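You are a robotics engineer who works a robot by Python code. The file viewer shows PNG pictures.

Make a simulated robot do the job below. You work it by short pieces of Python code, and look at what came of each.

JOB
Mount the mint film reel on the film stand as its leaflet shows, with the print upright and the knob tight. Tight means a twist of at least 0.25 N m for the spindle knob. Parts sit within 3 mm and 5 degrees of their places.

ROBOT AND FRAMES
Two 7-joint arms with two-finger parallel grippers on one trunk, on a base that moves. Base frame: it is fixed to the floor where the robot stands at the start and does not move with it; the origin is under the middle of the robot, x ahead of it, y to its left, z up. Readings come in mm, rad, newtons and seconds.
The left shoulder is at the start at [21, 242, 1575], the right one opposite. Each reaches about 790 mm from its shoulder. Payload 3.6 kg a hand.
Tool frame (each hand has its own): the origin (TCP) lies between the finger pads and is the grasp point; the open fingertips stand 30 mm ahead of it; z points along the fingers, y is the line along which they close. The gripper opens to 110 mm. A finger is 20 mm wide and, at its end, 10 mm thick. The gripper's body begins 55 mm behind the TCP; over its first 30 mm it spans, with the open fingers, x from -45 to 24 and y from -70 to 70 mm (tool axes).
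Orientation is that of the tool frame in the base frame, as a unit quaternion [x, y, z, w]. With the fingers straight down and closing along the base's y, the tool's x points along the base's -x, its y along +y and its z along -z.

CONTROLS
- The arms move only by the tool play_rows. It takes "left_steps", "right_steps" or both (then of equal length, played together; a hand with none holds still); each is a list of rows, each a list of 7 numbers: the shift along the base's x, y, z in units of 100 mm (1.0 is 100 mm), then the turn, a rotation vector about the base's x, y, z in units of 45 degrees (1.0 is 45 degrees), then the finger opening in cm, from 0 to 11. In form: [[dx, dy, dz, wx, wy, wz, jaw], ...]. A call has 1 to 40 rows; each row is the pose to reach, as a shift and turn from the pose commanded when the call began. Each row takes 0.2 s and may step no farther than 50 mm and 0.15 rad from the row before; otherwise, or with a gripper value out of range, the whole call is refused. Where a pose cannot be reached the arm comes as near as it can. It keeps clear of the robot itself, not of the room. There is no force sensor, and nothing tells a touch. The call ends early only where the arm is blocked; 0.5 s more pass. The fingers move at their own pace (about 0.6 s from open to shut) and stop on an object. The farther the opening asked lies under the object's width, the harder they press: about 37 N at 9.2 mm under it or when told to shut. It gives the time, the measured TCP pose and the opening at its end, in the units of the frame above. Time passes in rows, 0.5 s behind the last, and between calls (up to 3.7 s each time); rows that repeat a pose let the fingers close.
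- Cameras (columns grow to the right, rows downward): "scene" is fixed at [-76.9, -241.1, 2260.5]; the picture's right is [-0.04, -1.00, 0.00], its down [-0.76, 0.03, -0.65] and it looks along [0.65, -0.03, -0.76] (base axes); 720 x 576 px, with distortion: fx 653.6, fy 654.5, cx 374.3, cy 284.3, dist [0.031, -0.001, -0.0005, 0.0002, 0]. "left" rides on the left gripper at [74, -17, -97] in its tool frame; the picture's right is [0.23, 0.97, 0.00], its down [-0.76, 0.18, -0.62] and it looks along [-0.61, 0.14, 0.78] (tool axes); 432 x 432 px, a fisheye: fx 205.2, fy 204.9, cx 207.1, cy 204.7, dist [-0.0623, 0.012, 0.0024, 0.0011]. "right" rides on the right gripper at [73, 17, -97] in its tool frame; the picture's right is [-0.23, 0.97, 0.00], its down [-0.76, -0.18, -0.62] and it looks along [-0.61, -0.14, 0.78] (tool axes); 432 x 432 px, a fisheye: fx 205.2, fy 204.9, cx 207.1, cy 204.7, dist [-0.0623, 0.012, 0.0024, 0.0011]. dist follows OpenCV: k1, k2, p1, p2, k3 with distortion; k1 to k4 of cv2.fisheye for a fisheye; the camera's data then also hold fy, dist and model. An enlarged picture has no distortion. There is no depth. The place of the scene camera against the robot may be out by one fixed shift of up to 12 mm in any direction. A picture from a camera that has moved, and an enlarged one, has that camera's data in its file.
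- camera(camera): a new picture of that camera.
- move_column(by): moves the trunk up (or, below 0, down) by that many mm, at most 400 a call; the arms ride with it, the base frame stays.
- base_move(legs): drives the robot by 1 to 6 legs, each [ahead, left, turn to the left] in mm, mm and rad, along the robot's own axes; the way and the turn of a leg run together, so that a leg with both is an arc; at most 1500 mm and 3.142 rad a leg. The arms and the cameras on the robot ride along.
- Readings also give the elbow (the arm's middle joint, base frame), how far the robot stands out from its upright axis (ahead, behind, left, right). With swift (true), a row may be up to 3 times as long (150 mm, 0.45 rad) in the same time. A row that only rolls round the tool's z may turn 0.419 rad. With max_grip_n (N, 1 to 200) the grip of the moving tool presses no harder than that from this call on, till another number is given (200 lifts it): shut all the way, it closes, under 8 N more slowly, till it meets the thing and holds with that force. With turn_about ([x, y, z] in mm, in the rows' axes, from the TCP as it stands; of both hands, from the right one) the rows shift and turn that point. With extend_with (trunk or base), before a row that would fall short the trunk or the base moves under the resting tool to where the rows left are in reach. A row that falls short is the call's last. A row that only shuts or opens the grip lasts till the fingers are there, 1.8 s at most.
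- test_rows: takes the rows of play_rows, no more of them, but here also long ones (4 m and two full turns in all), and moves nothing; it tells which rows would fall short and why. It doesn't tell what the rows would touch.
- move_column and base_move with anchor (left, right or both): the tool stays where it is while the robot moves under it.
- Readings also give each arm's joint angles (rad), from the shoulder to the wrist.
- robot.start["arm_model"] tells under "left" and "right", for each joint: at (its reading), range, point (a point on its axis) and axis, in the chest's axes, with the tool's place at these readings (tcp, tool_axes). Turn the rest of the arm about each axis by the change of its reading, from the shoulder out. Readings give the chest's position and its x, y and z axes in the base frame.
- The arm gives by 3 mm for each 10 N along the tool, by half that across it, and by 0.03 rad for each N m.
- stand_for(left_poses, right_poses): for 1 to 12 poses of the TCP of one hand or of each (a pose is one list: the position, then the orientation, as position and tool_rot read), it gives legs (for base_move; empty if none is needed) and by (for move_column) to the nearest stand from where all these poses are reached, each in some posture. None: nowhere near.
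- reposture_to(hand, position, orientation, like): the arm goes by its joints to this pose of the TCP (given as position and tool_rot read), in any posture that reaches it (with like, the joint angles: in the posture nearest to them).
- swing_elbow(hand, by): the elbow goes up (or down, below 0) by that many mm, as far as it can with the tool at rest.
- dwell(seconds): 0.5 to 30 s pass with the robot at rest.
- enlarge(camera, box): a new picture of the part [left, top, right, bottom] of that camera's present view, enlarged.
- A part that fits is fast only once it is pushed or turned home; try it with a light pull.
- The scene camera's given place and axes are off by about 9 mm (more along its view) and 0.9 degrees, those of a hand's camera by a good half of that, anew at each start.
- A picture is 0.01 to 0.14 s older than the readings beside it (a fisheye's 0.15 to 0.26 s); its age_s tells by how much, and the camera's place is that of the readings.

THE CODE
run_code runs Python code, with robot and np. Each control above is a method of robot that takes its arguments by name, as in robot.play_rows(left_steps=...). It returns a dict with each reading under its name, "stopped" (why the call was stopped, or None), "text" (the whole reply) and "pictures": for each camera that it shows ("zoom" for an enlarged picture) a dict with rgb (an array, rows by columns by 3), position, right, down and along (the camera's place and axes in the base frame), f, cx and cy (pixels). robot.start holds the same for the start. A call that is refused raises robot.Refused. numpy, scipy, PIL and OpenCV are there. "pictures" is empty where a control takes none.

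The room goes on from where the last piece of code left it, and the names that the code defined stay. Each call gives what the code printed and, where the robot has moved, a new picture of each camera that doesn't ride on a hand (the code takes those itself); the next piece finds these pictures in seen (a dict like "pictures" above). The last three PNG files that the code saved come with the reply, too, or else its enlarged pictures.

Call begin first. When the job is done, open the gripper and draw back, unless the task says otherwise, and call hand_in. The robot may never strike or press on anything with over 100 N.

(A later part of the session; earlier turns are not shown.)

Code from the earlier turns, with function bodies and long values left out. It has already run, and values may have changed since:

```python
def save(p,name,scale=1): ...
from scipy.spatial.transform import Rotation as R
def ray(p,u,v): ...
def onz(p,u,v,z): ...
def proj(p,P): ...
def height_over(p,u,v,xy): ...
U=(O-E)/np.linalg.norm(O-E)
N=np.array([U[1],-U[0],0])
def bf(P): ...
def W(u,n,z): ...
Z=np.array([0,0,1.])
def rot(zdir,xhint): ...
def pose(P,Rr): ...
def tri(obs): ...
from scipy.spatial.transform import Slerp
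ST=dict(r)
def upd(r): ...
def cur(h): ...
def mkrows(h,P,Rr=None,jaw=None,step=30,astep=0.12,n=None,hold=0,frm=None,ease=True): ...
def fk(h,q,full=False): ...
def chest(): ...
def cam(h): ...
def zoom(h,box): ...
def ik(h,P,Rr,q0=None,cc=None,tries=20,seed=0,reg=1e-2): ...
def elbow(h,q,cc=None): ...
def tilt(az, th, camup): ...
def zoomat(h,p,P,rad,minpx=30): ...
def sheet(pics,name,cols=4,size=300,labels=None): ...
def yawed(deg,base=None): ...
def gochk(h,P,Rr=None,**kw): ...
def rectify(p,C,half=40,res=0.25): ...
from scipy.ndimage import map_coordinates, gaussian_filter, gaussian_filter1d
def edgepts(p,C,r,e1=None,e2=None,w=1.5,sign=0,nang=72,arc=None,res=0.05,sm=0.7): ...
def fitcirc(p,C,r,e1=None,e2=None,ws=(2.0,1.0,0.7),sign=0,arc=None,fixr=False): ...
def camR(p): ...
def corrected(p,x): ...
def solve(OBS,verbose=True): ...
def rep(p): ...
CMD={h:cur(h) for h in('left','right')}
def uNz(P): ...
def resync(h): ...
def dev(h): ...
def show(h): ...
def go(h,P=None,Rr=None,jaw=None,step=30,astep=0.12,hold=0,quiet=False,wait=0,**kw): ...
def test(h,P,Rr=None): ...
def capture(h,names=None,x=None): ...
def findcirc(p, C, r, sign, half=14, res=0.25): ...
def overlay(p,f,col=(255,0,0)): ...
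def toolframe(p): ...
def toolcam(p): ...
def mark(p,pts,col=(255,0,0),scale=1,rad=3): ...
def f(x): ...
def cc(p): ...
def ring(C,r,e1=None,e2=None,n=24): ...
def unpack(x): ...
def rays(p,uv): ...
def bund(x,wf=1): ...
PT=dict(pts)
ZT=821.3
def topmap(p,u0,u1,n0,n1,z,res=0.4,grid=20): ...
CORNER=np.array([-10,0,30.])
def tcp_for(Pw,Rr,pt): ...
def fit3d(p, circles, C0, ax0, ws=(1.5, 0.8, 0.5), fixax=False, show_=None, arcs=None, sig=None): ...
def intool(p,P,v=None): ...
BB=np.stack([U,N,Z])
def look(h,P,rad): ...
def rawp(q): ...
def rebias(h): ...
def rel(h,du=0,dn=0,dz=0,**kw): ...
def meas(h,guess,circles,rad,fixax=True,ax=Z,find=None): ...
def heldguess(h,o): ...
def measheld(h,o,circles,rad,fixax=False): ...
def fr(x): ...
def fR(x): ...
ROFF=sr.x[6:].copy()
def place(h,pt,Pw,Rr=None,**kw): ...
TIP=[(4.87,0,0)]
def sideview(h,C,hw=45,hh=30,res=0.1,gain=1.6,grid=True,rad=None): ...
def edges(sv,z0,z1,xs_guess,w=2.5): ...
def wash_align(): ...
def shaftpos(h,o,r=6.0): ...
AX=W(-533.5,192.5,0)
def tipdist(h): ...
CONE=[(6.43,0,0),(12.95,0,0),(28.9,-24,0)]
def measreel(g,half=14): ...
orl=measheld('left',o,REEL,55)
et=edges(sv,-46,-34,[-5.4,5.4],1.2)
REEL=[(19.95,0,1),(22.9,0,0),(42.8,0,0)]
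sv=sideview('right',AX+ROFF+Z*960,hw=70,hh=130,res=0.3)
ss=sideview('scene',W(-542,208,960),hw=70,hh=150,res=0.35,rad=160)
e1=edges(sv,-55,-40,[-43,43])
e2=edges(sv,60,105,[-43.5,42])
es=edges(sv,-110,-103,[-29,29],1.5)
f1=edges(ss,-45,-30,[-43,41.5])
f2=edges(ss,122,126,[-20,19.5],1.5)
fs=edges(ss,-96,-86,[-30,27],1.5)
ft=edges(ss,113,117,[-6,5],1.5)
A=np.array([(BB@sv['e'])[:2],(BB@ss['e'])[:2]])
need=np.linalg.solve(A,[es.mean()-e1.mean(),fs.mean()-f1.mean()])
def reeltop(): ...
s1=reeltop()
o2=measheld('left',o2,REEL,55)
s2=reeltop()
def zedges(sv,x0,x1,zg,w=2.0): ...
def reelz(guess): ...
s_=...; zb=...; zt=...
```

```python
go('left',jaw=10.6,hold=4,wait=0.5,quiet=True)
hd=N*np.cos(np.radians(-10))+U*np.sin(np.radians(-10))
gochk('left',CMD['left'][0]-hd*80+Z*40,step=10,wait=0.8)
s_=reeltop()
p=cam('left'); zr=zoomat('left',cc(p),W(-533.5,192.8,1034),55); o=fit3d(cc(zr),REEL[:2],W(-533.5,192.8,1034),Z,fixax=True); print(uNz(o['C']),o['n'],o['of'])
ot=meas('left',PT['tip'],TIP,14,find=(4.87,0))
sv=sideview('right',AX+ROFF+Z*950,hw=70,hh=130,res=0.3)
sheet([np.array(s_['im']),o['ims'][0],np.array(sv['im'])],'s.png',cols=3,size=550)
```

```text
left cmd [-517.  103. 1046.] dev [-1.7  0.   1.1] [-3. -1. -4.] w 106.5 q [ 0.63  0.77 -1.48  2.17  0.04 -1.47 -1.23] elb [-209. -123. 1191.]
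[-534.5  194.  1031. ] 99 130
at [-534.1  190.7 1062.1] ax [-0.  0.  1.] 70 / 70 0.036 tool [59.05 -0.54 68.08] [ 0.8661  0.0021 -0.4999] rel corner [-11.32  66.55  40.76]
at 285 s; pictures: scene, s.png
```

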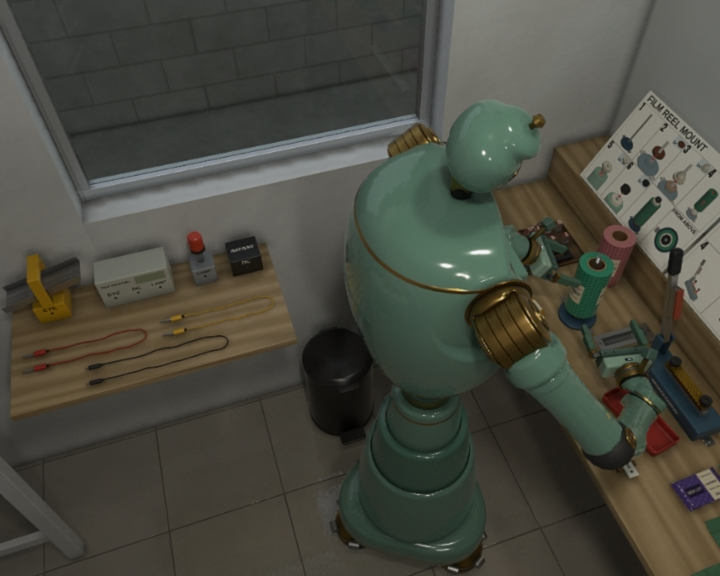

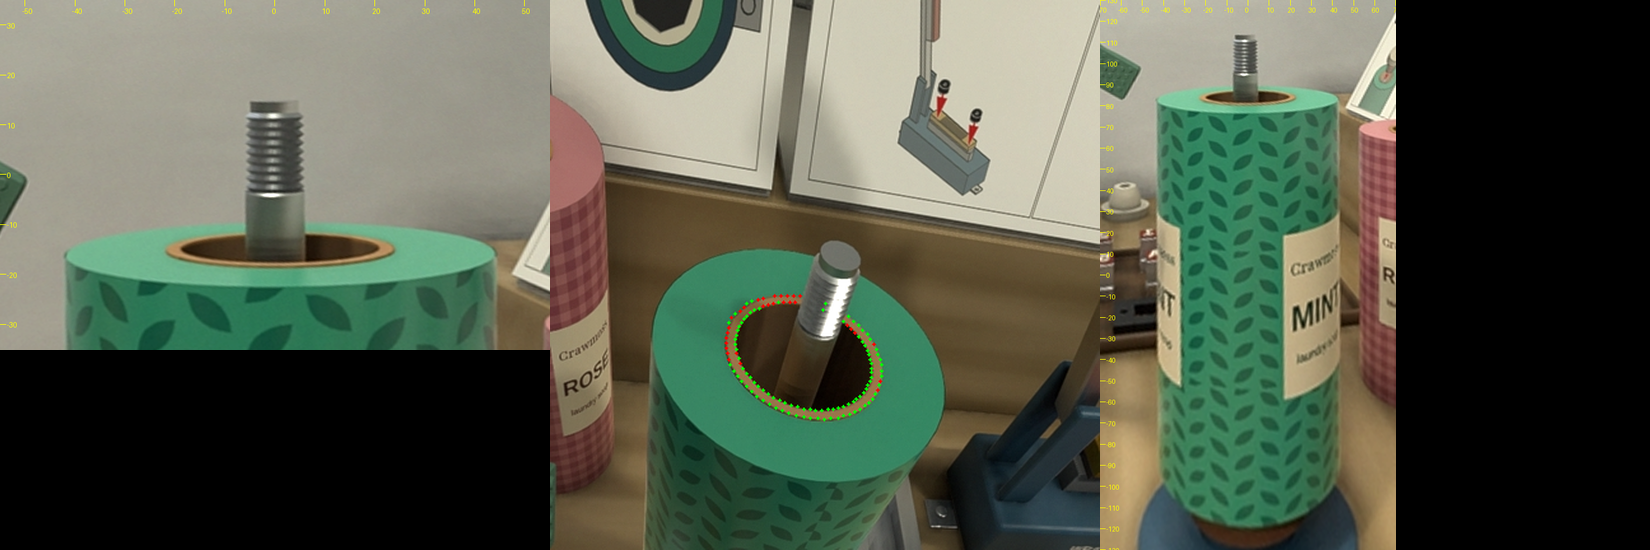

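```python
def hdir(az): return N*np.cos(np.radians(az))+U*np.sin(np.radians(az))
RB=tilt(30,50,1); Pb=PT['coneB'].copy(); Pb[2]=ZT+1.5
print('pick',[(round(m,2),q.round(2),elbow('left',q)) for m,q in ik('left',tcp_for(Pb,RB,CORNER),RB,tries=8)[:2]])
H=W(-600,50,1130)
for az in (80,65,50):
    a=hdir(az)   # right tool z, from flat face to narrow end
    Rr_=rot(a,Z); Pr=H-Rr_.apply([0,0,21])
    side=hdir(az-90)
    zl=-a*np.cos(np.radians(50))+side*np.sin(np.radians(50)); xl=a*np.sin(np.radians(50))+side*np.cos(np.radians(50))
    Rl=rot(zl,xl); Pl=H-Rl.apply(CORNER)
    print(az,'right',[(round(m,2),q.round(2),elbow('right',q)) for m,q in ik('right',Pr,Rr_,tries=8)[:2]])
    print(az,'left',[(round(m,2),q.round(2),elbow('left',q)) for m,q in ik('left',Pl,Rl,tries=10)[:3]])
for az in (90,45,0,-45):
    Rr_=tilt(az,0,1); print(az,'right top',[(round(m,2),q.round(2),elbow('right',q)) for m,q in ik('right',W(-533,192,1090),Rr_,tries=8)[:2]])
```

```text
pick [(np.float64(0.94), array([ 0.14,  0.86, -0.67,  0.97, -0.38, -0.35, -1.21]), array([-182., -212., 1176.])), (np.float64(0.94), array([ 0.32,  0.95, -1.08,  0.97, -0.45, -0.44, -0.79]), array([-168., -189., 1199.]))]
80 right [(np.float64(0.57), array([ 0.04,  0.25, -0.49,  1.94, -1.83,  1.01, -1.5 ]), array([-953., -233., 1085.])), (np.float64(0.57), array([ 0.67,  0.69, -1.35,  1.94, -0.27,  0.25, -2.24]), array([-1066.,  -104.,  1186.]))]
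80 left [(np.float64(0.28), array([-0.4 ,  0.21, -0.19,  2.24,  1.56, -0.72, -2.59]), array([-347., -361., 1099.])), (np.float64(0.28), array([-0.26,  0.57, -0.46,  2.24, -1.86,  0.25,  0.51]), array([-248., -313., 1124.])), (np.float64(0.28), array([-0.06,  0.8 , -0.76,  2.24, -1.1 , -0.11,  0.06]), array([-196., -259., 1157.]))]
65 right [(np.float64(0.44), array([ 0.98,  0.67, -1.86,  2.07,  1.68,  0.62,  2.01]), array([-1062.,   -55.,  1232.])), (np.float64(0.44), array([-0.1 ,  0.23, -0.53,  2.07, -2.02,  0.7 , -1.26]), array([-947., -279., 1082.]))]
65 left [(np.float64(0.4), array([-0.25,  0.1 , -0.03,  2.12,  1.86, -1.26, -2.49]), array([-374., -319., 1083.])), (np.float64(0.4), array([-0.13,  0.61, -0.42,  2.12, -1.44,  0.6 ,  0.06]), array([-237., -275., 1126.])), (np.float64(0.4), array([-0.22,  0.37, -0.22,  2.12, -1.72,  0.9 ,  0.06]), array([-298., -304., 1099.]))]
50 right [(np.float64(0.37), array([-0.31,  0.05, -0.5 ,  2.14,  1.08, -0.56,  2.28]), array([-890., -341., 1086.])), (np.float64(0.37), array([ 1.03,  0.54, -2.02,  2.14,  1.8 ,  1.16,  1.58]), array([-1029.,   -33.,  1229.]))]
50 left [(np.float64(0.56), array([ 0.89,  0.99, -1.62,  1.95,  0.16,  0.57, -1.15]), array([-162., -113., 1262.])), (np.float64(0.56), array([ 0.01,  0.54, -0.37,  1.95, -1.46,  1.05, -0.11]), array([-253., -238., 1117.])), (np.float64(0.5), array([-0.07,  0.09,  0.01,  1.95,  2.11, -1.64, -2.36]), array([-376., -263., 1078.]))]
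90 right top [(np.float64(0.05), array([ 1.42, -0.35, -1.73,  0.64, -2.09,  1.65, -1.07]), array([-755.,   15., 1335.])), (np.float64(0.0), array([ 1.52, -0.38, -1.99,  0.63,  2.29, -1.52,  3.  ]), array([-750.,   15., 1355.]))]
45 right top [(np.float64(0.05), array([ 1.42, -0.35, -1.73,  0.63, -2.09,  1.65, -0.28]), array([-755.,   15., 1335.]))]
0 right top [(np.float64(0.05), array([ 1.42, -0.35, -1.73,  0.63, -2.09,  1.65,  0.5 ]), array([-755.,   15., 1335.])), (np.float64(0.02), array([ 1.21, -0.38, -1.15,  0.63,  1.53, -1.93, -1.59]), array([-750.,    0., 1294.]))]
-45 right top [(np.float64(0.05), array([ 1.42, -0.35, -1.73,  0.64, -2.09,  1.65,  1.29]), array([-755.,   15., 1335.]))]
at 285 s; pictures: none, as the robot has not moved
```

```python
def hand_poses(H,az,el,phi=30):
    a=hdir(az)*np.cos(np.radians(el))+Z*np.sin(np.radians(el)); side=hdir(az-90); t=np.cross(side,a); t*=np.sign(t[2])
    f=np.radians(phi); zr=a*np.cos(f)+t*np.sin(f); xr=-a*np.sin(f)+t*np.cos(f); Rr_=rot(zr,xr)
    g=np.radians(50); zl=-a*np.cos(g)+side*np.sin(g); xl=a*np.sin(g)+side*np.cos(g); Rl=rot(zl,xl)
    return a,(H+a*1.5-Rl.apply(CORNER),Rl),(H+a*9-Rr_.apply([-8,0,30]),Rr_)
def track(h,q,poses,n=8):
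    out=[]
    for (P0,R0),(P1,R1) in zip(poses[:-1],poses[1:]):
        w=(R1*R0.inv()).as_rotvec()
        for s_ in np.arange(1,n+1)/n:
            sol=ik(h,P0+(P1-P0)*s_,R.from_rotvec(w*s_)*R0,q0=q)
            if not sol: return None
            q=sol[0][1]; out.append(sol[0])
    return round(min(o[0] for o in out),2),q.round(2),elbow(h,q)
ql=np.array(ST['left_joint angles']); qr=np.array(ST['right_joint angles'])
for H in (W(-620,40,1150),):
  for az in (45,60):
    for el in (-15,-35):
        a,L,Rr_=hand_poses(H,az,el)
        print(az,el,'L',track('left',ql,[CMD['left'],(W(-400,80,1100),tilt(-10,55,1)),L],6),'R',track('right',qr,[CMD['right'],Rr_],6))
print(track('right',qr,[CMD['right'],(W(-545,180,1110),tilt(50,30,1)),(W(-545,180,1060),tilt(50,30,1))],6))
print(track('right',qr,[CMD['right'],(W(-545,180,1110),tilt(20,30,1)),(W(-545,180,1060),tilt(20,30,1))],6))
```

```text
45 -15 L (np.float64(0.02), array([-0.06,  0.11, -0.07,  1.88,  2.27, -1.58, -2.29]), array([-374., -258., 1078.])) R (np.float64(0.43), array([-0.35,  0.13, -0.54,  2.08, -1.22,  0.33, -2.12]), array([-914., -354., 1091.]))
45 -35 L (np.float64(0.08), array([-0.11,  0.01, -0.05,  1.77,  2.42, -1.59, -2.22]), array([-403., -276., 1077.])) R (np.float64(0.19), array([ 0.35,  0.63, -1.27,  2.33, -0.45, -0.8 , -1.81]), array([-1050.,  -170.,  1138.]))
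60 -15 L (np.float64(0.08), array([ 0.41,  0.91, -1.19,  2.04,  0.3 ,  0.47, -1.21]), array([-176., -170., 1197.])) R (np.float64(0.44), array([-0.15,  0.33, -0.6 ,  2.04, -1.13,  0.45, -1.99]), array([-975., -292., 1090.]))
60 -35 L (np.float64(0.08), array([ 0.28,  0.78, -1.12,  1.9 ,  0.25,  0.74, -1.14]), array([-205., -189., 1161.])) R (np.float64(0.24), array([ 0.64,  0.77, -1.44,  2.27, -0.52, -0.47, -1.66]), array([-1086.,  -120.,  1193.]))
(np.float64(0.27), array([ 1.22,  0.09, -1.61,  1.4 ,  1.25, -1.15, -2.26]), array([-888.,   27., 1272.]))
None
at 285 s; pictures: none, as the robot has not moved
```

```python
gochk('left',W(-380,110,1030),tilt(0,52,1),step=20,jaw=6.7,quiet=True)
Pb=PT['coneB'].copy(); Pb[2]=ZT+80
place('left',CORNER,Pb-hdir(30)*45,RB,step=20,wait=1.2)
o=meas('left',PT['coneB'],CONE,42,find=(6.43,1))
pc=cc(o['p'])
sheet([o['p'],o['ims'][0],np.array(topmap(pc,-200,60,-60,260,ZT))],'s.png',cols=3,size=560)
```

```text
left cmd [-81.1  73.7 928.2] dev [-0.5  1.6  0.4] [-5.  1. -4.] w 67.3 q [ 0.47  1.29 -1.44  1.53 -0.17 -0.78 -0.66] elb [-114. -208. 1290.]
at [-49.5 126.4 854.3] ax [-0.  0.  1.] 211 / 215 0.039 tool [-17.49  -1.77  93.4 ] [ 0.7693  0.0022 -0.6388] rel corner [ 23.36  37.31 -46.26]
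at 292 s; pictures: scene, s.png
```

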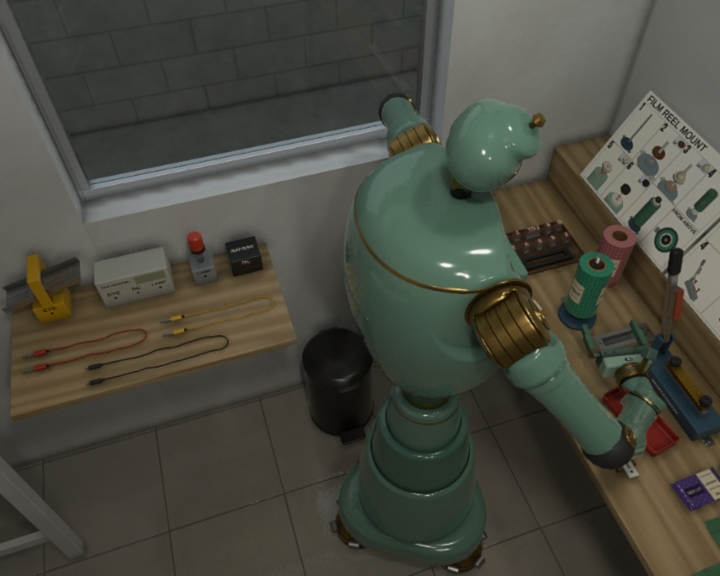

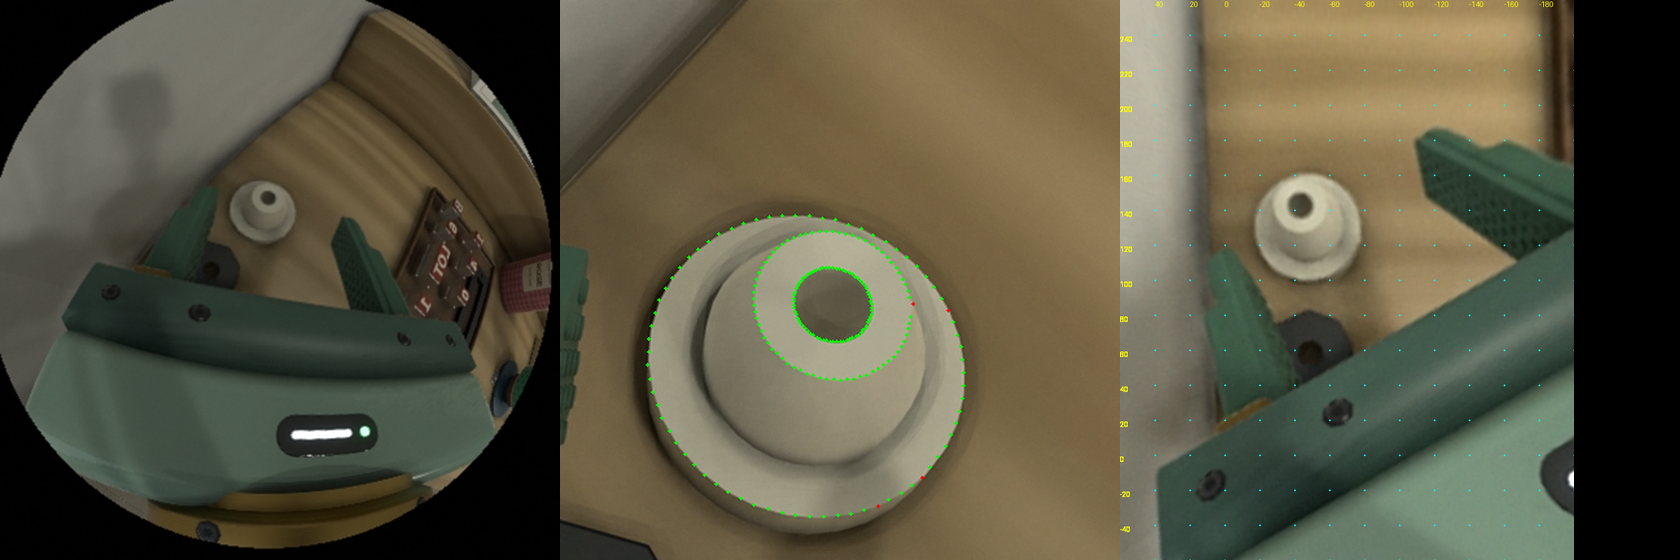

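```python
d=o['rel'].copy()
rel('left',d[0],d[1],d[2]+5,step=10,wait=0.5,quiet=True)
o=meas('left',o['C'],CONE,42,find=(6.43,1)); d=o['rel'].copy(); assert o['n']>150
rel('left',d[0],d[1],d[2]-23,step=5,wait=0.8)
o=meas('left',o['C'],CONE,42,find=(6.43,1)); d=o['rel'].copy(); assert o['n']>150
pr=cam('right'); z_=zoomat('right',cc(pr),W(-60,100,850),90)
rel('left',d[0],d[1],d[2]-31.8,step=3,wait=0.8)
o=meas('left',o['C'],CONE,42,find=(6.43,1))
assert 30.5<o['rel'][2]<34 and o['n']>150
go('left',jaw=0,hold=6,max_grip_n=28,wait=0.5)
o=meas('left',o['C'],CONE,42,find=(6.43,1))
rel('left',-8,-5,50,step=8,wait=0.8)
oc=measheld('left',o,CONE,42)
sheet([oc['p'],oc['ims'][0],z_],'s.png',cols=3,size=520)
```

```text
at [-49.4 126.1 855.8] ax [-0.  0.  1.] 207 / 213 0.043 tool [-1.339e+01  2.000e-02  3.340e+01] [ 7.705e-01  2.000e-04 -6.373e-01] rel corner [ 0.21  0.41 -4.78]
left cmd [-57.5 111.5 859.2] dev [-0.5 -0.  -0. ] [-5.  1. -4.] w 67.3 q [ 0.47  1.01 -1.4   1.02 -0.43 -0.52 -0.58] elb [-160. -174. 1221.]
at [-49.4 125.5 855.4] ax [-0.  0.  1.] 209 / 215 0.038 tool [ 8.34  0.46 15.4 ] [ 0.7697 -0.0016 -0.6384] rel corner [-0.2   0.65 23.44]
left cmd [-57.7 112.1 850.8] dev [-1.   0.1 -1.3] [-5.  1. -4.] w 67.3 q [ 0.46  0.97 -1.39  0.96 -0.47 -0.5  -0.55] elb [-164. -170. 1213.]
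at [-51.2 125.5 854.8] ax [-0.  0.  1.] 210 / 215 0.034 tool [14.07 -0.64  9.71] [ 7.685e-01 -2.000e-04 -6.397e-01] rel corner [ 0.45 -0.49 31.48]
left cmd [-57.7 112.1 850.8] dev [-0.4  1.2  1.2] [-4. -0. -4.] w 57.0 q [ 0.47  0.98 -1.39  0.96 -0.47 -0.5  -0.56] elb [-166. -173. 1215.]
at [-49.5 127.7 854.8] ax [-0.  0.  1.] 200 / 211 0.038 tool [13.36 -0.32  9.77] [ 0.7685  0.0017 -0.6399] rel corner [ 3.00e-02 -7.10e-01  3.09e+01]
left cmd [-65.7 107.1 900.8] dev [-1.7  0.5 -0. ] [-2. -0. -1.] w 57.0 q [ 0.5   1.16 -1.41  1.28 -0.22 -0.63 -0.71] elb [-133. -185. 1257.]
held: tool [13.35 -0.32  9.85] [ 7.686e-01  2.000e-04 -6.397e-01] world ax [ 4.8e-03 -8.0e-04  1.0e+00] 194 / 204 0.032 at [-59.1 121.3 905.8]
at 304 s; pictures: scene, s.png
```

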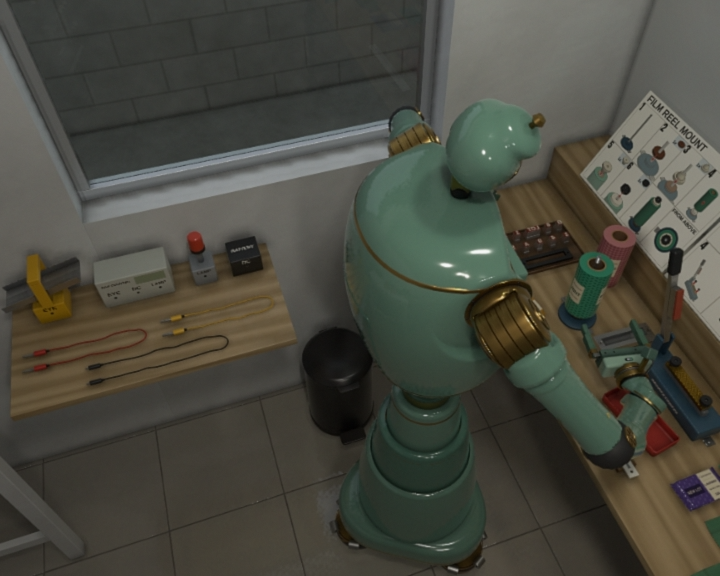

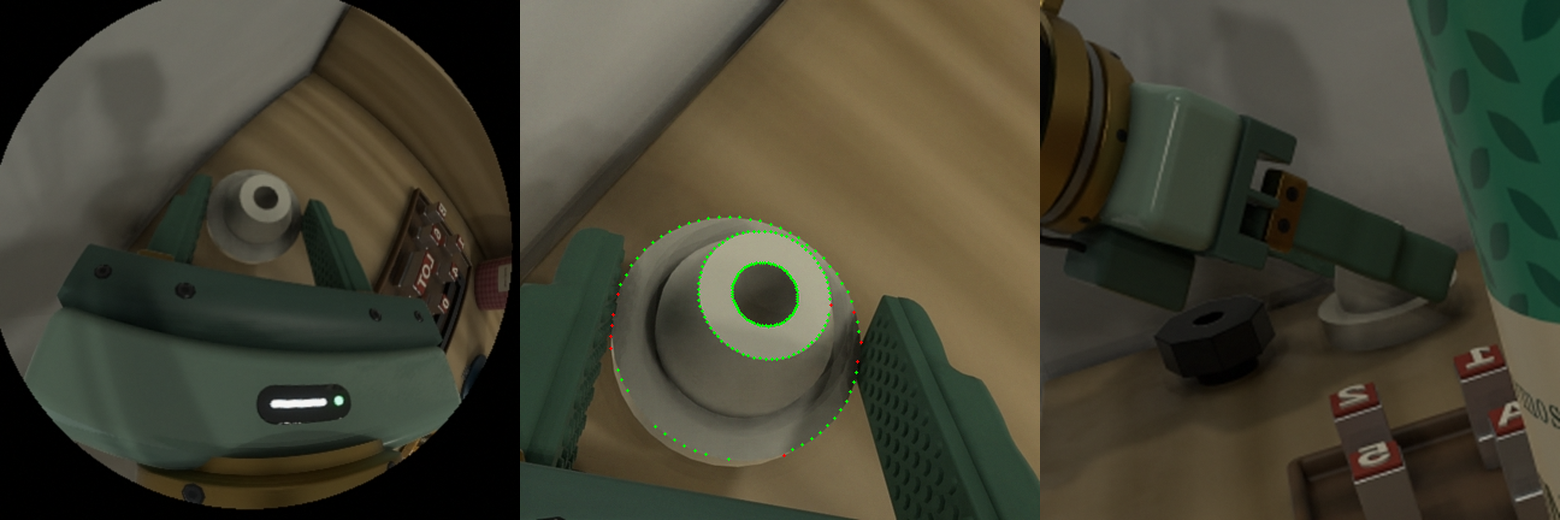

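```python
H=W(-620,50,1150); a_,L,RR=hand_poses(H,60,-25)
gochk('right',RR[0]-a_*80,RR[1],step=20,jaw=7.4)
gochk('left',W(-200,120,1010),tilt(15,50,1),step=20,quiet=True)
gochk('left',W(-370,130,1100),tilt(-25,60,1),step=20)
mid=Slerp([0,1],R.concatenate([CMD['left'][1],L[1]]))(0.6)
print(test('left',W(-470,60,1150),mid))
gochk('left',W(-470,60,1150),mid,step=15,astep=0.08)
print(test('left',*L))
```

```text
right cmd [-702.2    2.5 1185.4] dev [-1.  -1.   0.4] [ 7. -2.  4.] w 73.7 q [ 0.    0.86 -0.79  2.37 -0.18 -0.01 -2.41] elb [-1112.  -251.  1170.]
left cmd [-370.  130. 1100.] dev [-1.3  3.3  0.2] [-0. -1. -2.] w 57.0 q [ 0.83  1.35 -1.47  2.18 -0.05 -0.54 -1.55] elb [-107. -190. 1326.]
every row is in reach
left cmd [-470.   60. 1150.] dev [ 0.4  0.2 -0.3] [-6. -2. -1.] w 57.0 q [ 0.71  1.34 -1.37  2.18  0.3   0.3  -1.39] elb [-109. -193. 1318.]
every row is in reach
at 315 s; pictures: scene
```

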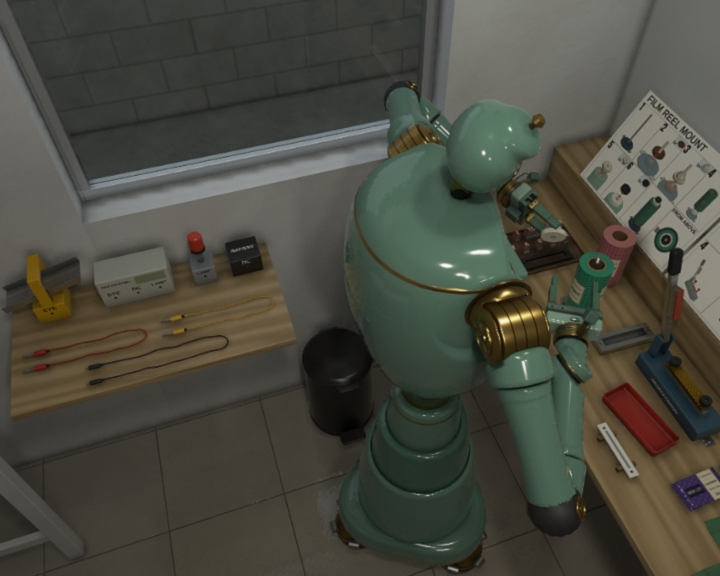

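```python
gochk('left',*L,step=10,astep=0.06,wait=1.2)
o2=measheld('left',oc,CONE,42)
t,M=toolframe(o2['zr']); ax=M@o2['tax']; Cf=t+M@o2['tool']-ax*35
FLAT=[(6.43,0,0),(28.9,0,0)]
pr=cam('right'); zr=zoomat('right',cc(pr),Cf+ROFF,45); zc=cc(zr)
sheet([o2['p'],pr,mark(zc,ring(Cf+ROFF,29,*np.linalg.svd(ax[None])[2][1:]))],'s.png',cols=3,size=520)
```

```text
left cmd [-589.4   48.6 1138. ] dev [-0.   1.4  1.6] [-3.  1. -1.] w 57.0 q [ 0.52  0.87 -1.34  1.94  0.46  0.69 -1.34] elb [-190. -150. 1197.]
held: tool [13.29 -0.31  9.92] [ 7.685e-01 -6.000e-04 -6.398e-01] world ax [ 0.7829  0.4584 -0.4206] 185 / 197 0.034 at [-595.3   65.  1137.8]
at 320 s; pictures: scene, s.png
```

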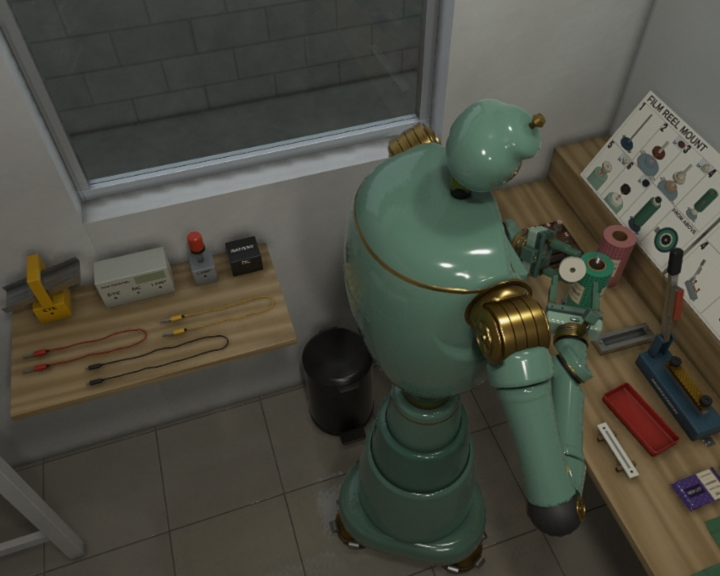

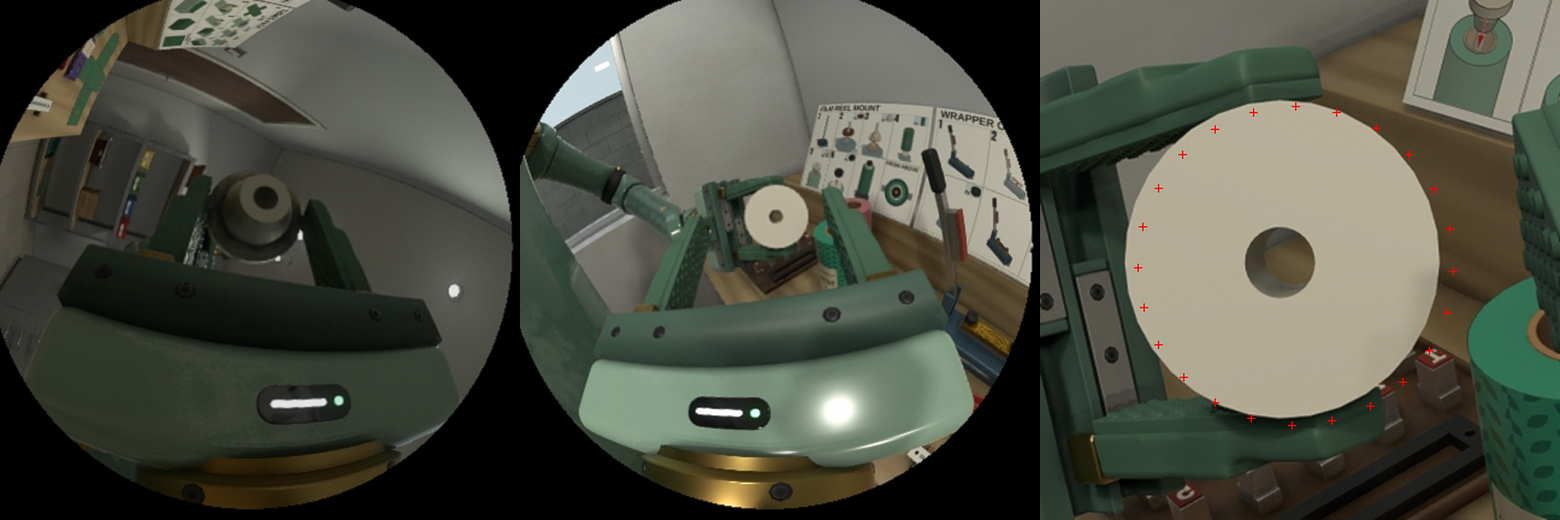

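```python
FT_=np.array([-4.25,0,23.5])
def measflat(g):
    pr=cam('right'); zr=zoomat('right',cc(pr),g,45); zc=cc(zr)
    o=fit3d(zc,FLAT,g,ax,ws=(4,2.5,1.5,0.8,0.5),fixax=True); o['p']=pr; o['zr']=zr; o['tool'],o['tax']=intool(zr,o['C'],o['ax']); o['d']=toolframe(zr)[1]@(o['tool']-FT_)
    print('flat at',uNz(o['C']),o['n'],'/',o['of'],'tool',o['tool'].round(2),o['tax'].round(3),'need',(BB@o['d']).round(1)); return o
of=measflat(Cf+ROFF); assert of['n']>90
P=CMD['right'][0]+of['d']-ax*25; print(test('right',P),test('right',P+ax*25))
gochk('right',P,step=8,wait=1.0,jaw=6.9)
of=measflat(of['C']); assert of['n']>90
gochk('right',CMD['right'][0]+of['d'],step=4,wait=1.0)
of=measflat(of['C']); show('left')
sheet([of['p'],of['ims'][0],cam('left'),zoom('scene',[530,220,630,320])],'s.png',cols=2,size=600)
```

```text
flat at [-623.2   47.6 1154. ] 144 / 144 tool [-39.81   1.28  91.62] [-0.492  0.009  0.87 ] need [ 60.8  36.3 -30. ]
every row is in reach every row is in reach
right cmd [-661.    27.3 1165.9] dev [-1.1 -1.3  0.6] [-0. -7.  4.] w 68.4 q [ 0.14  0.7  -0.92  2.23 -0.2  -0.05 -2.41] elb [-1072.  -219.  1142.]
flat at [-623.7   49.9 1153.3] 142 / 144 tool [-16.8   -0.06  44.95] [-0.494  0.005  0.869] need [ 19.4  11.2 -10.7]
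right cmd [-641.6   38.5 1155.2] dev [-0.4 -1.8 -1. ] [-3. -4.  2.] w 68.4 q [ 0.19  0.63 -0.96  2.15 -0.22 -0.05 -2.42] elb [-1054.  -206.  1133.]
flat at [-623.2   48.6 1152.9] 144 / 144 tool [-4.25  0.14 23.3 ] [-0.494  0.007  0.87 ] need [-0.2  0.  -0. ]
left cmd [-589.4   48.6 1138. ] dev [-0.1  1.4  1.6] [-3.  1. -1.] w 57.0 q [ 0.52  0.87 -1.34  1.94  0.46  0.69 -1.34] elb [-190. -150. 1197.]
at 325 s; pictures: scene, s.png
```

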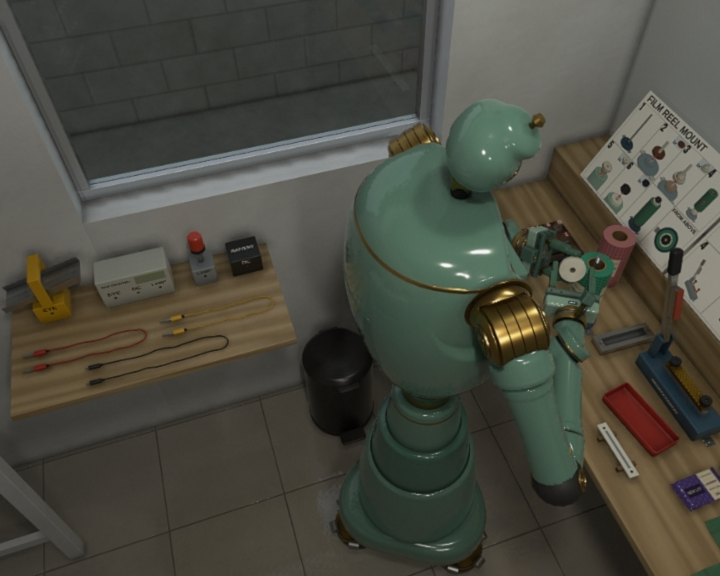

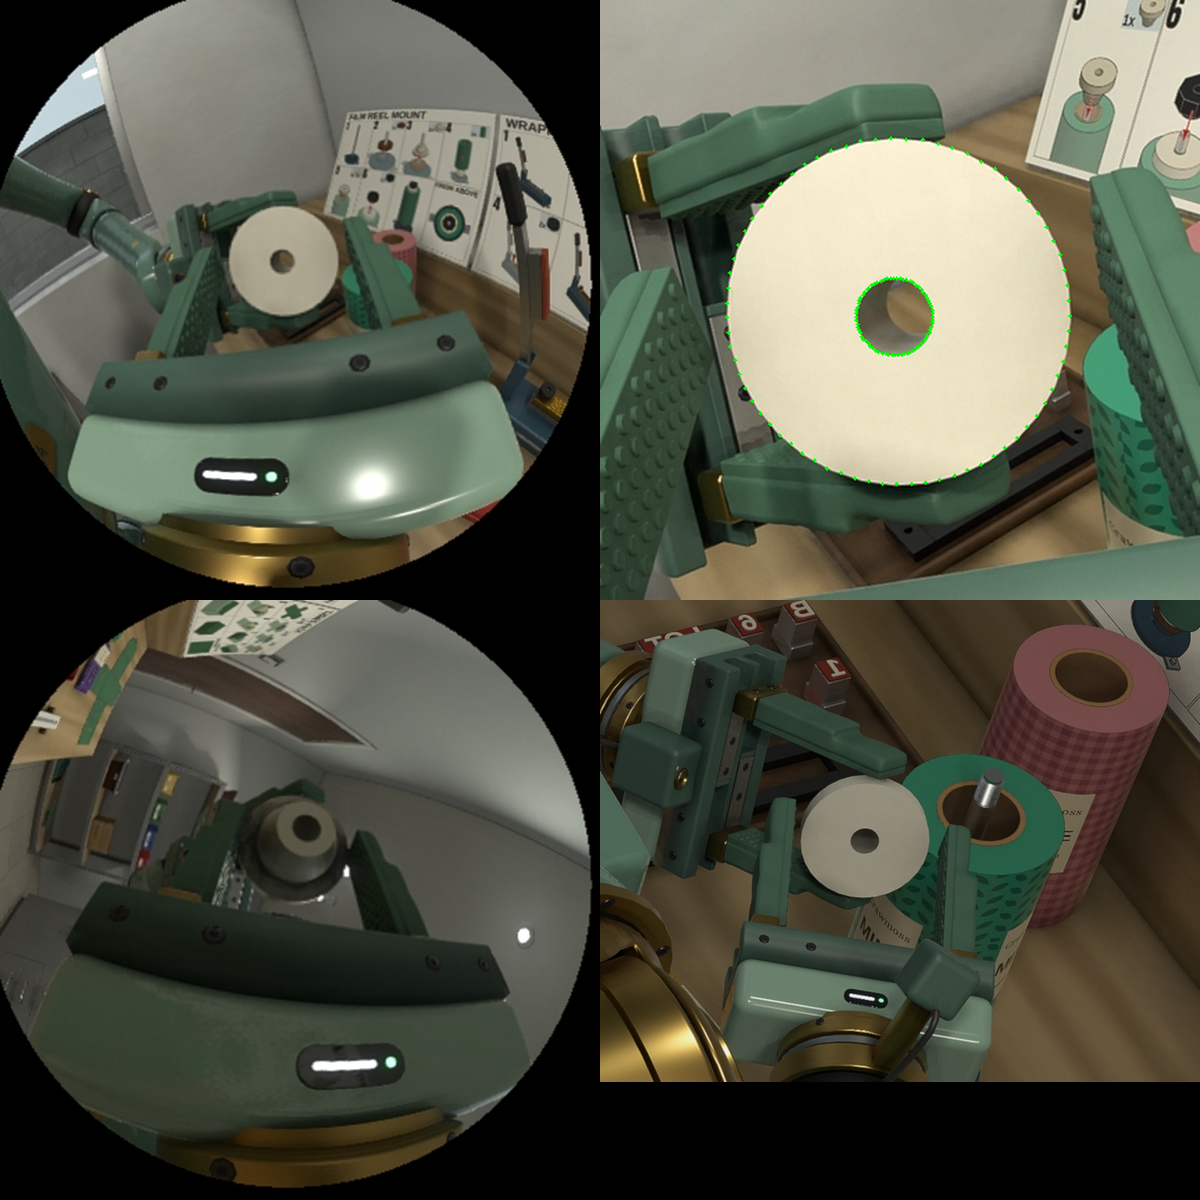

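```python
go('right',jaw=0,hold=6,max_grip_n=28,wait=0.6)
assert 54<ST['right_grip_width']<59
of=measflat(of['C']); o2=measheld('left',oc,CONE,42)
go('left',jaw=8.0,hold=4,wait=0.5)
of=measflat(of['C'])
zl=CMD['left'][1].apply([0,0,1])
gochk('left',CMD['left'][0]-zl*70+ax*15,step=8,wait=0.8)
of=measflat(of['C']); print(ST['right_grip_width'])
sheet([of['p'],cam('left')],'s.png',cols=2,size=600)
```

```text
right cmd [-641.6   38.5 1155.2] dev [-0.8 -1.4 -1.1] [-3. -4. -1.] w 56.7 q [ 0.18  0.63 -0.96  2.15 -0.22 -0.05 -2.42] elb [-1052.  -207.  1131.]
flat at [-625.1   48.  1152.7] 139 / 143 tool [-3.87 -0.05 23.39] [-0.494  0.005  0.869] need [-0.1 -0.1  0.4]
held: tool [13.41 -0.31  9.94] [ 7.715e-01  7.000e-04 -6.362e-01] world ax [ 0.7815  0.4589 -0.4225] 183 / 191 0.037 at [-595.6   64.3 1137.5]
left cmd [-589.4   48.6 1138. ] dev [-0.2  1.   1.5] [ 1. -2.  3.] w 79.6 q [ 0.51  0.87 -1.34  1.94  0.46  0.69 -1.35] elb [-188. -153. 1196.]
flat at [-623.8   48.5 1154.4] 141 / 144 tool [-3.860e+00  2.000e-02  2.328e+01] [-0.496  0.003  0.869] need [-0.2 -0.1  0.4]
left cmd [-515.5   29.4 1112.7] dev [-1.1  0.7  1.3] [ 1. -2.  3.] w 79.6 q [ 0.46  1.03 -1.37  1.88  0.29  0.95 -1.32] elb [-154. -180. 1225.]
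flat at [-623.7   48.5 1154.4] 140 / 144 tool [-3.870e+00 -1.000e-02  2.336e+01] [-0.496  0.003  0.869] need [-0.1 -0.1  0.4]
56.7
at 334 s; pictures: scene, s.png
```

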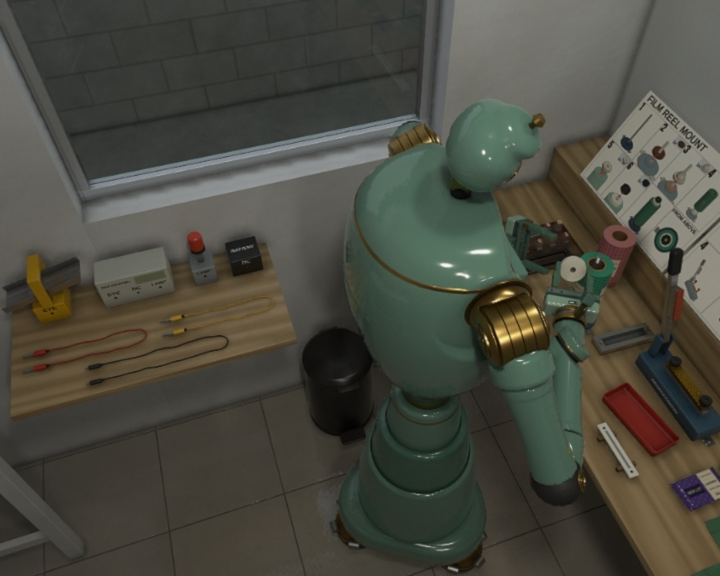

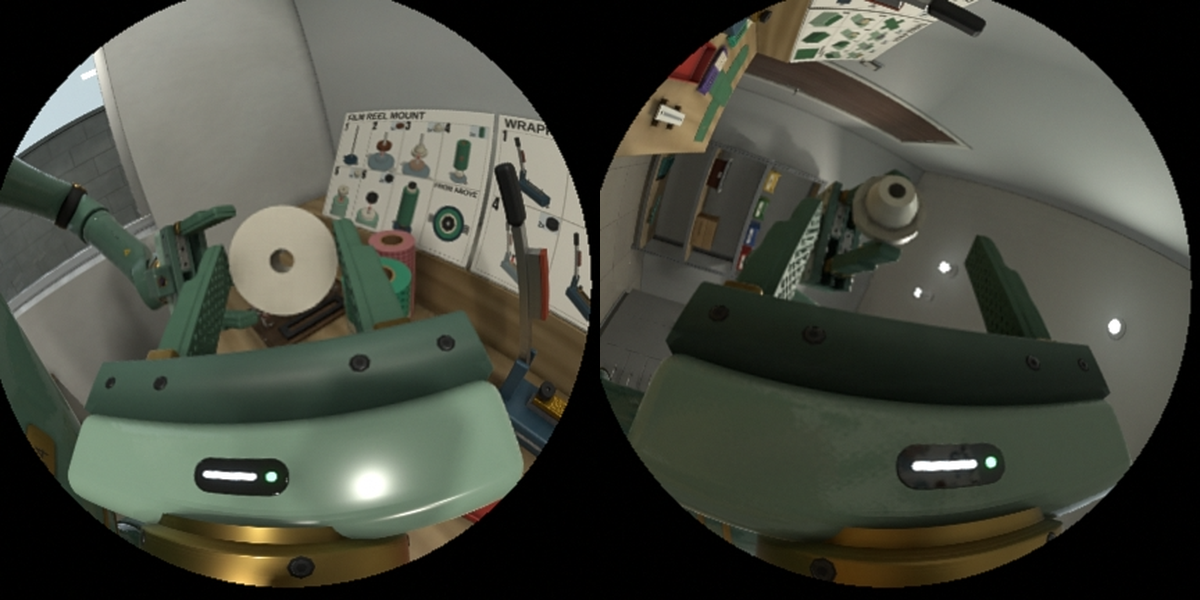

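```python
gochk('left',W(-420,60,1070),tilt(-45,85,1),step=15,astep=0.1,jaw=11)
gochk('left',W(-425,85,1010),tilt(-45,90,1),step=15)
RC2=tilt(50,29.7,1); ocr=dict(tool=of['tool'],tax=of['tax'])
print(RC2.apply(of['tax']))
P=W(-545,170,1150)-RC2.apply(ocr['tool']); print(test('right',P,RC2))
gochk('right',P,RC2,step=12,astep=0.07,wait=0.5)
place('right',ocr['tool'],AX+ROFF+Z*(1064+35+12),RC2,step=8,wait=1.2)
o2=measheld('right',ocr,FLAT,45,fixax=True)
sv=sideview('left',PT['tip']+Z*15,hw=45,hh=45); print((BB@sv['e']).round(3),uNz(sv['zc']['position']))
sheet([np.array(sv['im']),o2['ims'][0]],'s.png',cols=2,size=800)
```

```text
left cmd [-420.   60. 1070.] dev [-1.5  0.   0.1] [ 4. -3. -7.] w 110.2 q [-0.29  1.03 -0.46  1.98  0.15  0.39 -2.82] elb [-144. -287. 1217.]
left cmd [-425.   85. 1010.] dev [ 0.1  1.  -1.5] [ 0. -0. -2.] w 110.2 q [-0.17  0.76 -0.47  1.64 -0.27  0.65 -2.68] elb [-201. -282. 1155.]
[-0.00128435 -0.00251709 -0.99997904]
every row is in reach
right cmd [-551.3  164.7 1172.2] dev [-0.5 -0.2  1.2] [-0. -0. -4.] w 56.7 q [ 1.24  0.12 -1.32  1.62  1.43 -1.6  -2.13] elb [-901.   31. 1292.]
right cmd [-542.4  187.5 1133.2] dev [-1.  -0.6  0.3] [-0. -0. -4.] w 56.7 q [ 1.18  0.07 -1.33  1.46  1.34 -1.48 -2.26] elb [-883.   26. 1273.]
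held: tool [-3.850e+00 -1.000e-02  2.349e+01] [-0.4955  0.0028  0.8686] world ax [-2.600e-03  7.000e-04 -9.999e-01] 135 / 142 0.041 at [-537.8  192.2 1112.4]
[-0.64  -0.768  0.   ] [-340.    30.8 1076.7]
at 347 s; pictures: scene, s.png
```

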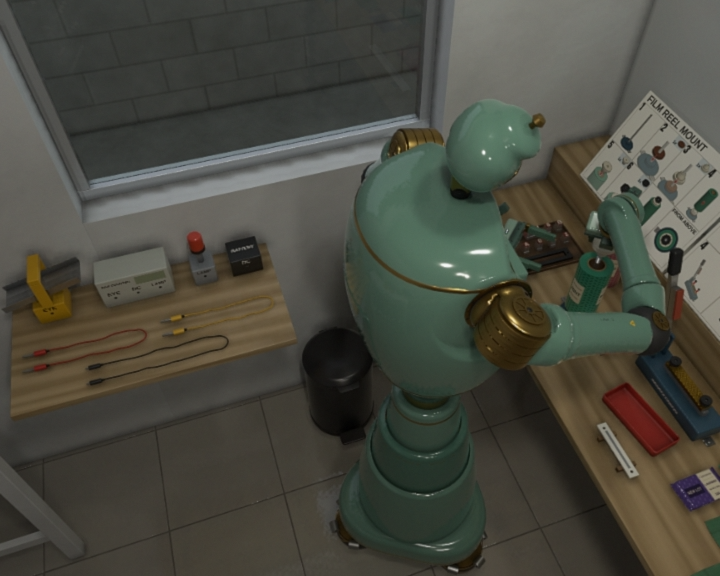

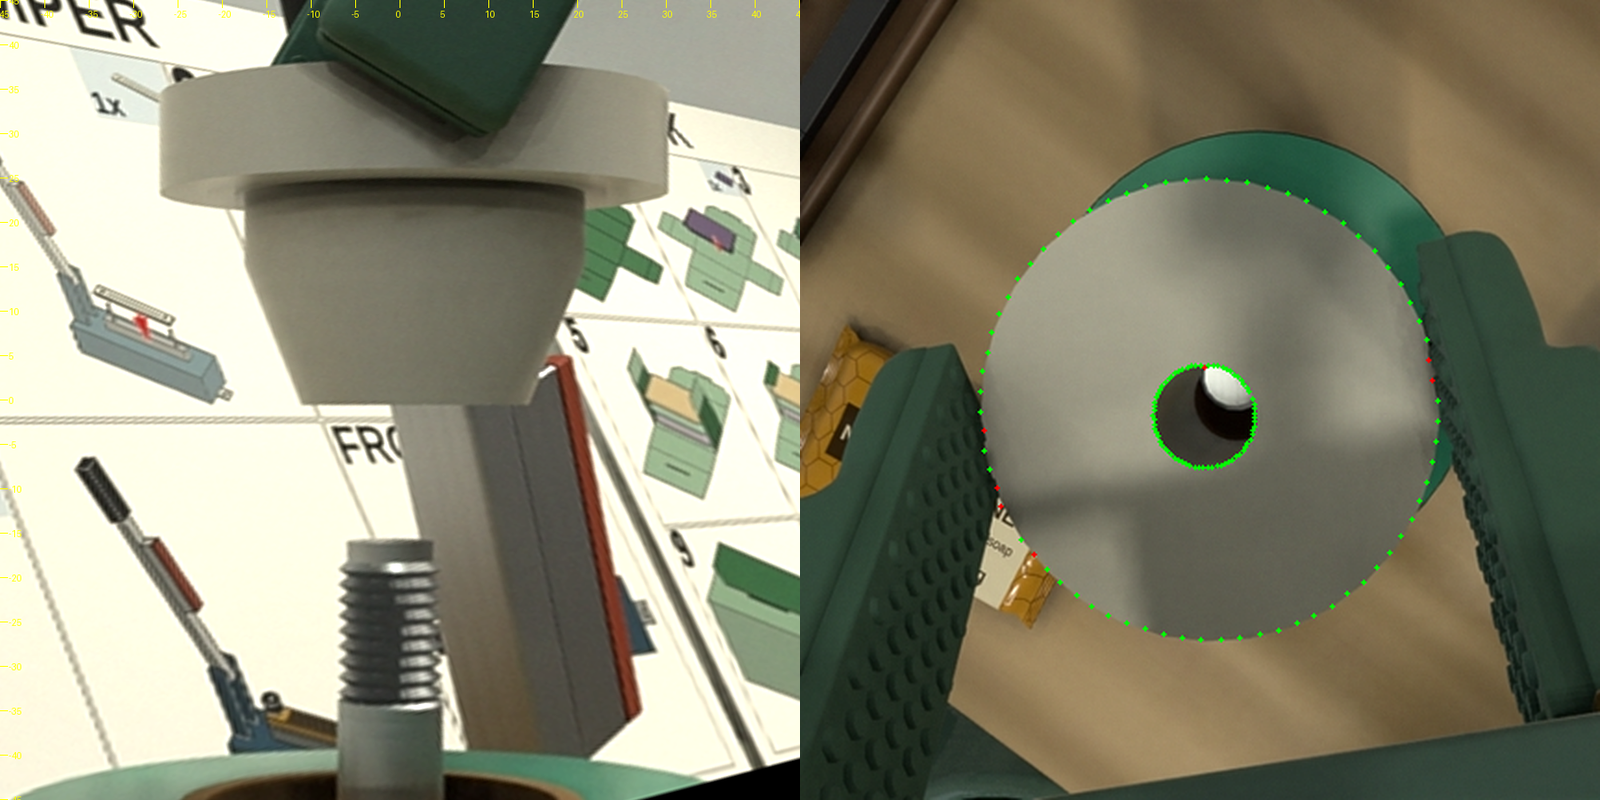

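```python
ef=edges(sv,25,31,[-27,30.3],1.5); es=edges(sv,-41,-36,[-7,4.8],1.2); print(ef,ef.mean(),es,es.mean())
go('right',CMD['right'][0]+sv['e']*(es.mean()-ef.mean())-Z*11,step=4,wait=1.0)
def cone_align(zflange):
    sv=sideview('left',PT['tip']+Z*15,hw=45,hh=45,gain=1.3)
    ef=edges(sv,zflange-3,zflange+3,[-29.8,27.6],2); es=edges(sv,-41,-36,[-7,4.8],1.2); print('side: flange',ef.round(2),ef.mean().round(2),'shaft',es.mean().round(2),'need along e',(es.mean()-ef.mean()).round(2))
    p=cam('right'); t,M=toolframe(p); zr=zoomat('right',cc(p),t+M@(ocr['tool']+ocr['tax']*20),10); zt=toolcam(zr)
    return sv,zt,M
sv,zt,M=cone_align(17)
e1=M.T@U; e2=M.T@N; zt2=dict(zt); zt2['rgb']=np.clip(zt['rgb']*1.3,0,255)
im=mark(zt2,np.vstack([ring(o2['tool'],6.43,e1,e2),ring(o2['tool']+o2['tax']*35,6.43,e1,e2),ring(o2['tool']+o2['tax']*39,4.87,e1,e2,n=36)]),scale=2,rad=2)
ss=sideview('scene',W(-542,208,1080),hw=60,hh=70,res=0.2,rad=100)
sheet([np.array(sv['im']),im,np.array(ss['im'])],'s.png',cols=3,size=600)
```

```text
[-27.06866508  30.20749347] 1.5694141927328449 [-7.25445568  4.82017764] -1.2171390210781072
right cmd [-540.6  189.6 1122.2] dev [-0.5  0.2  1.5] [-1. -0. -2.] w 56.7 q [ 1.16  0.06 -1.34  1.44  1.31 -1.45 -2.28] elb [-882.   21. 1266.]
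side: flange [-29.62  27.86] -0.88 shaft -1.23 need along e -0.35
at 349 s; pictures: scene, s.png
```

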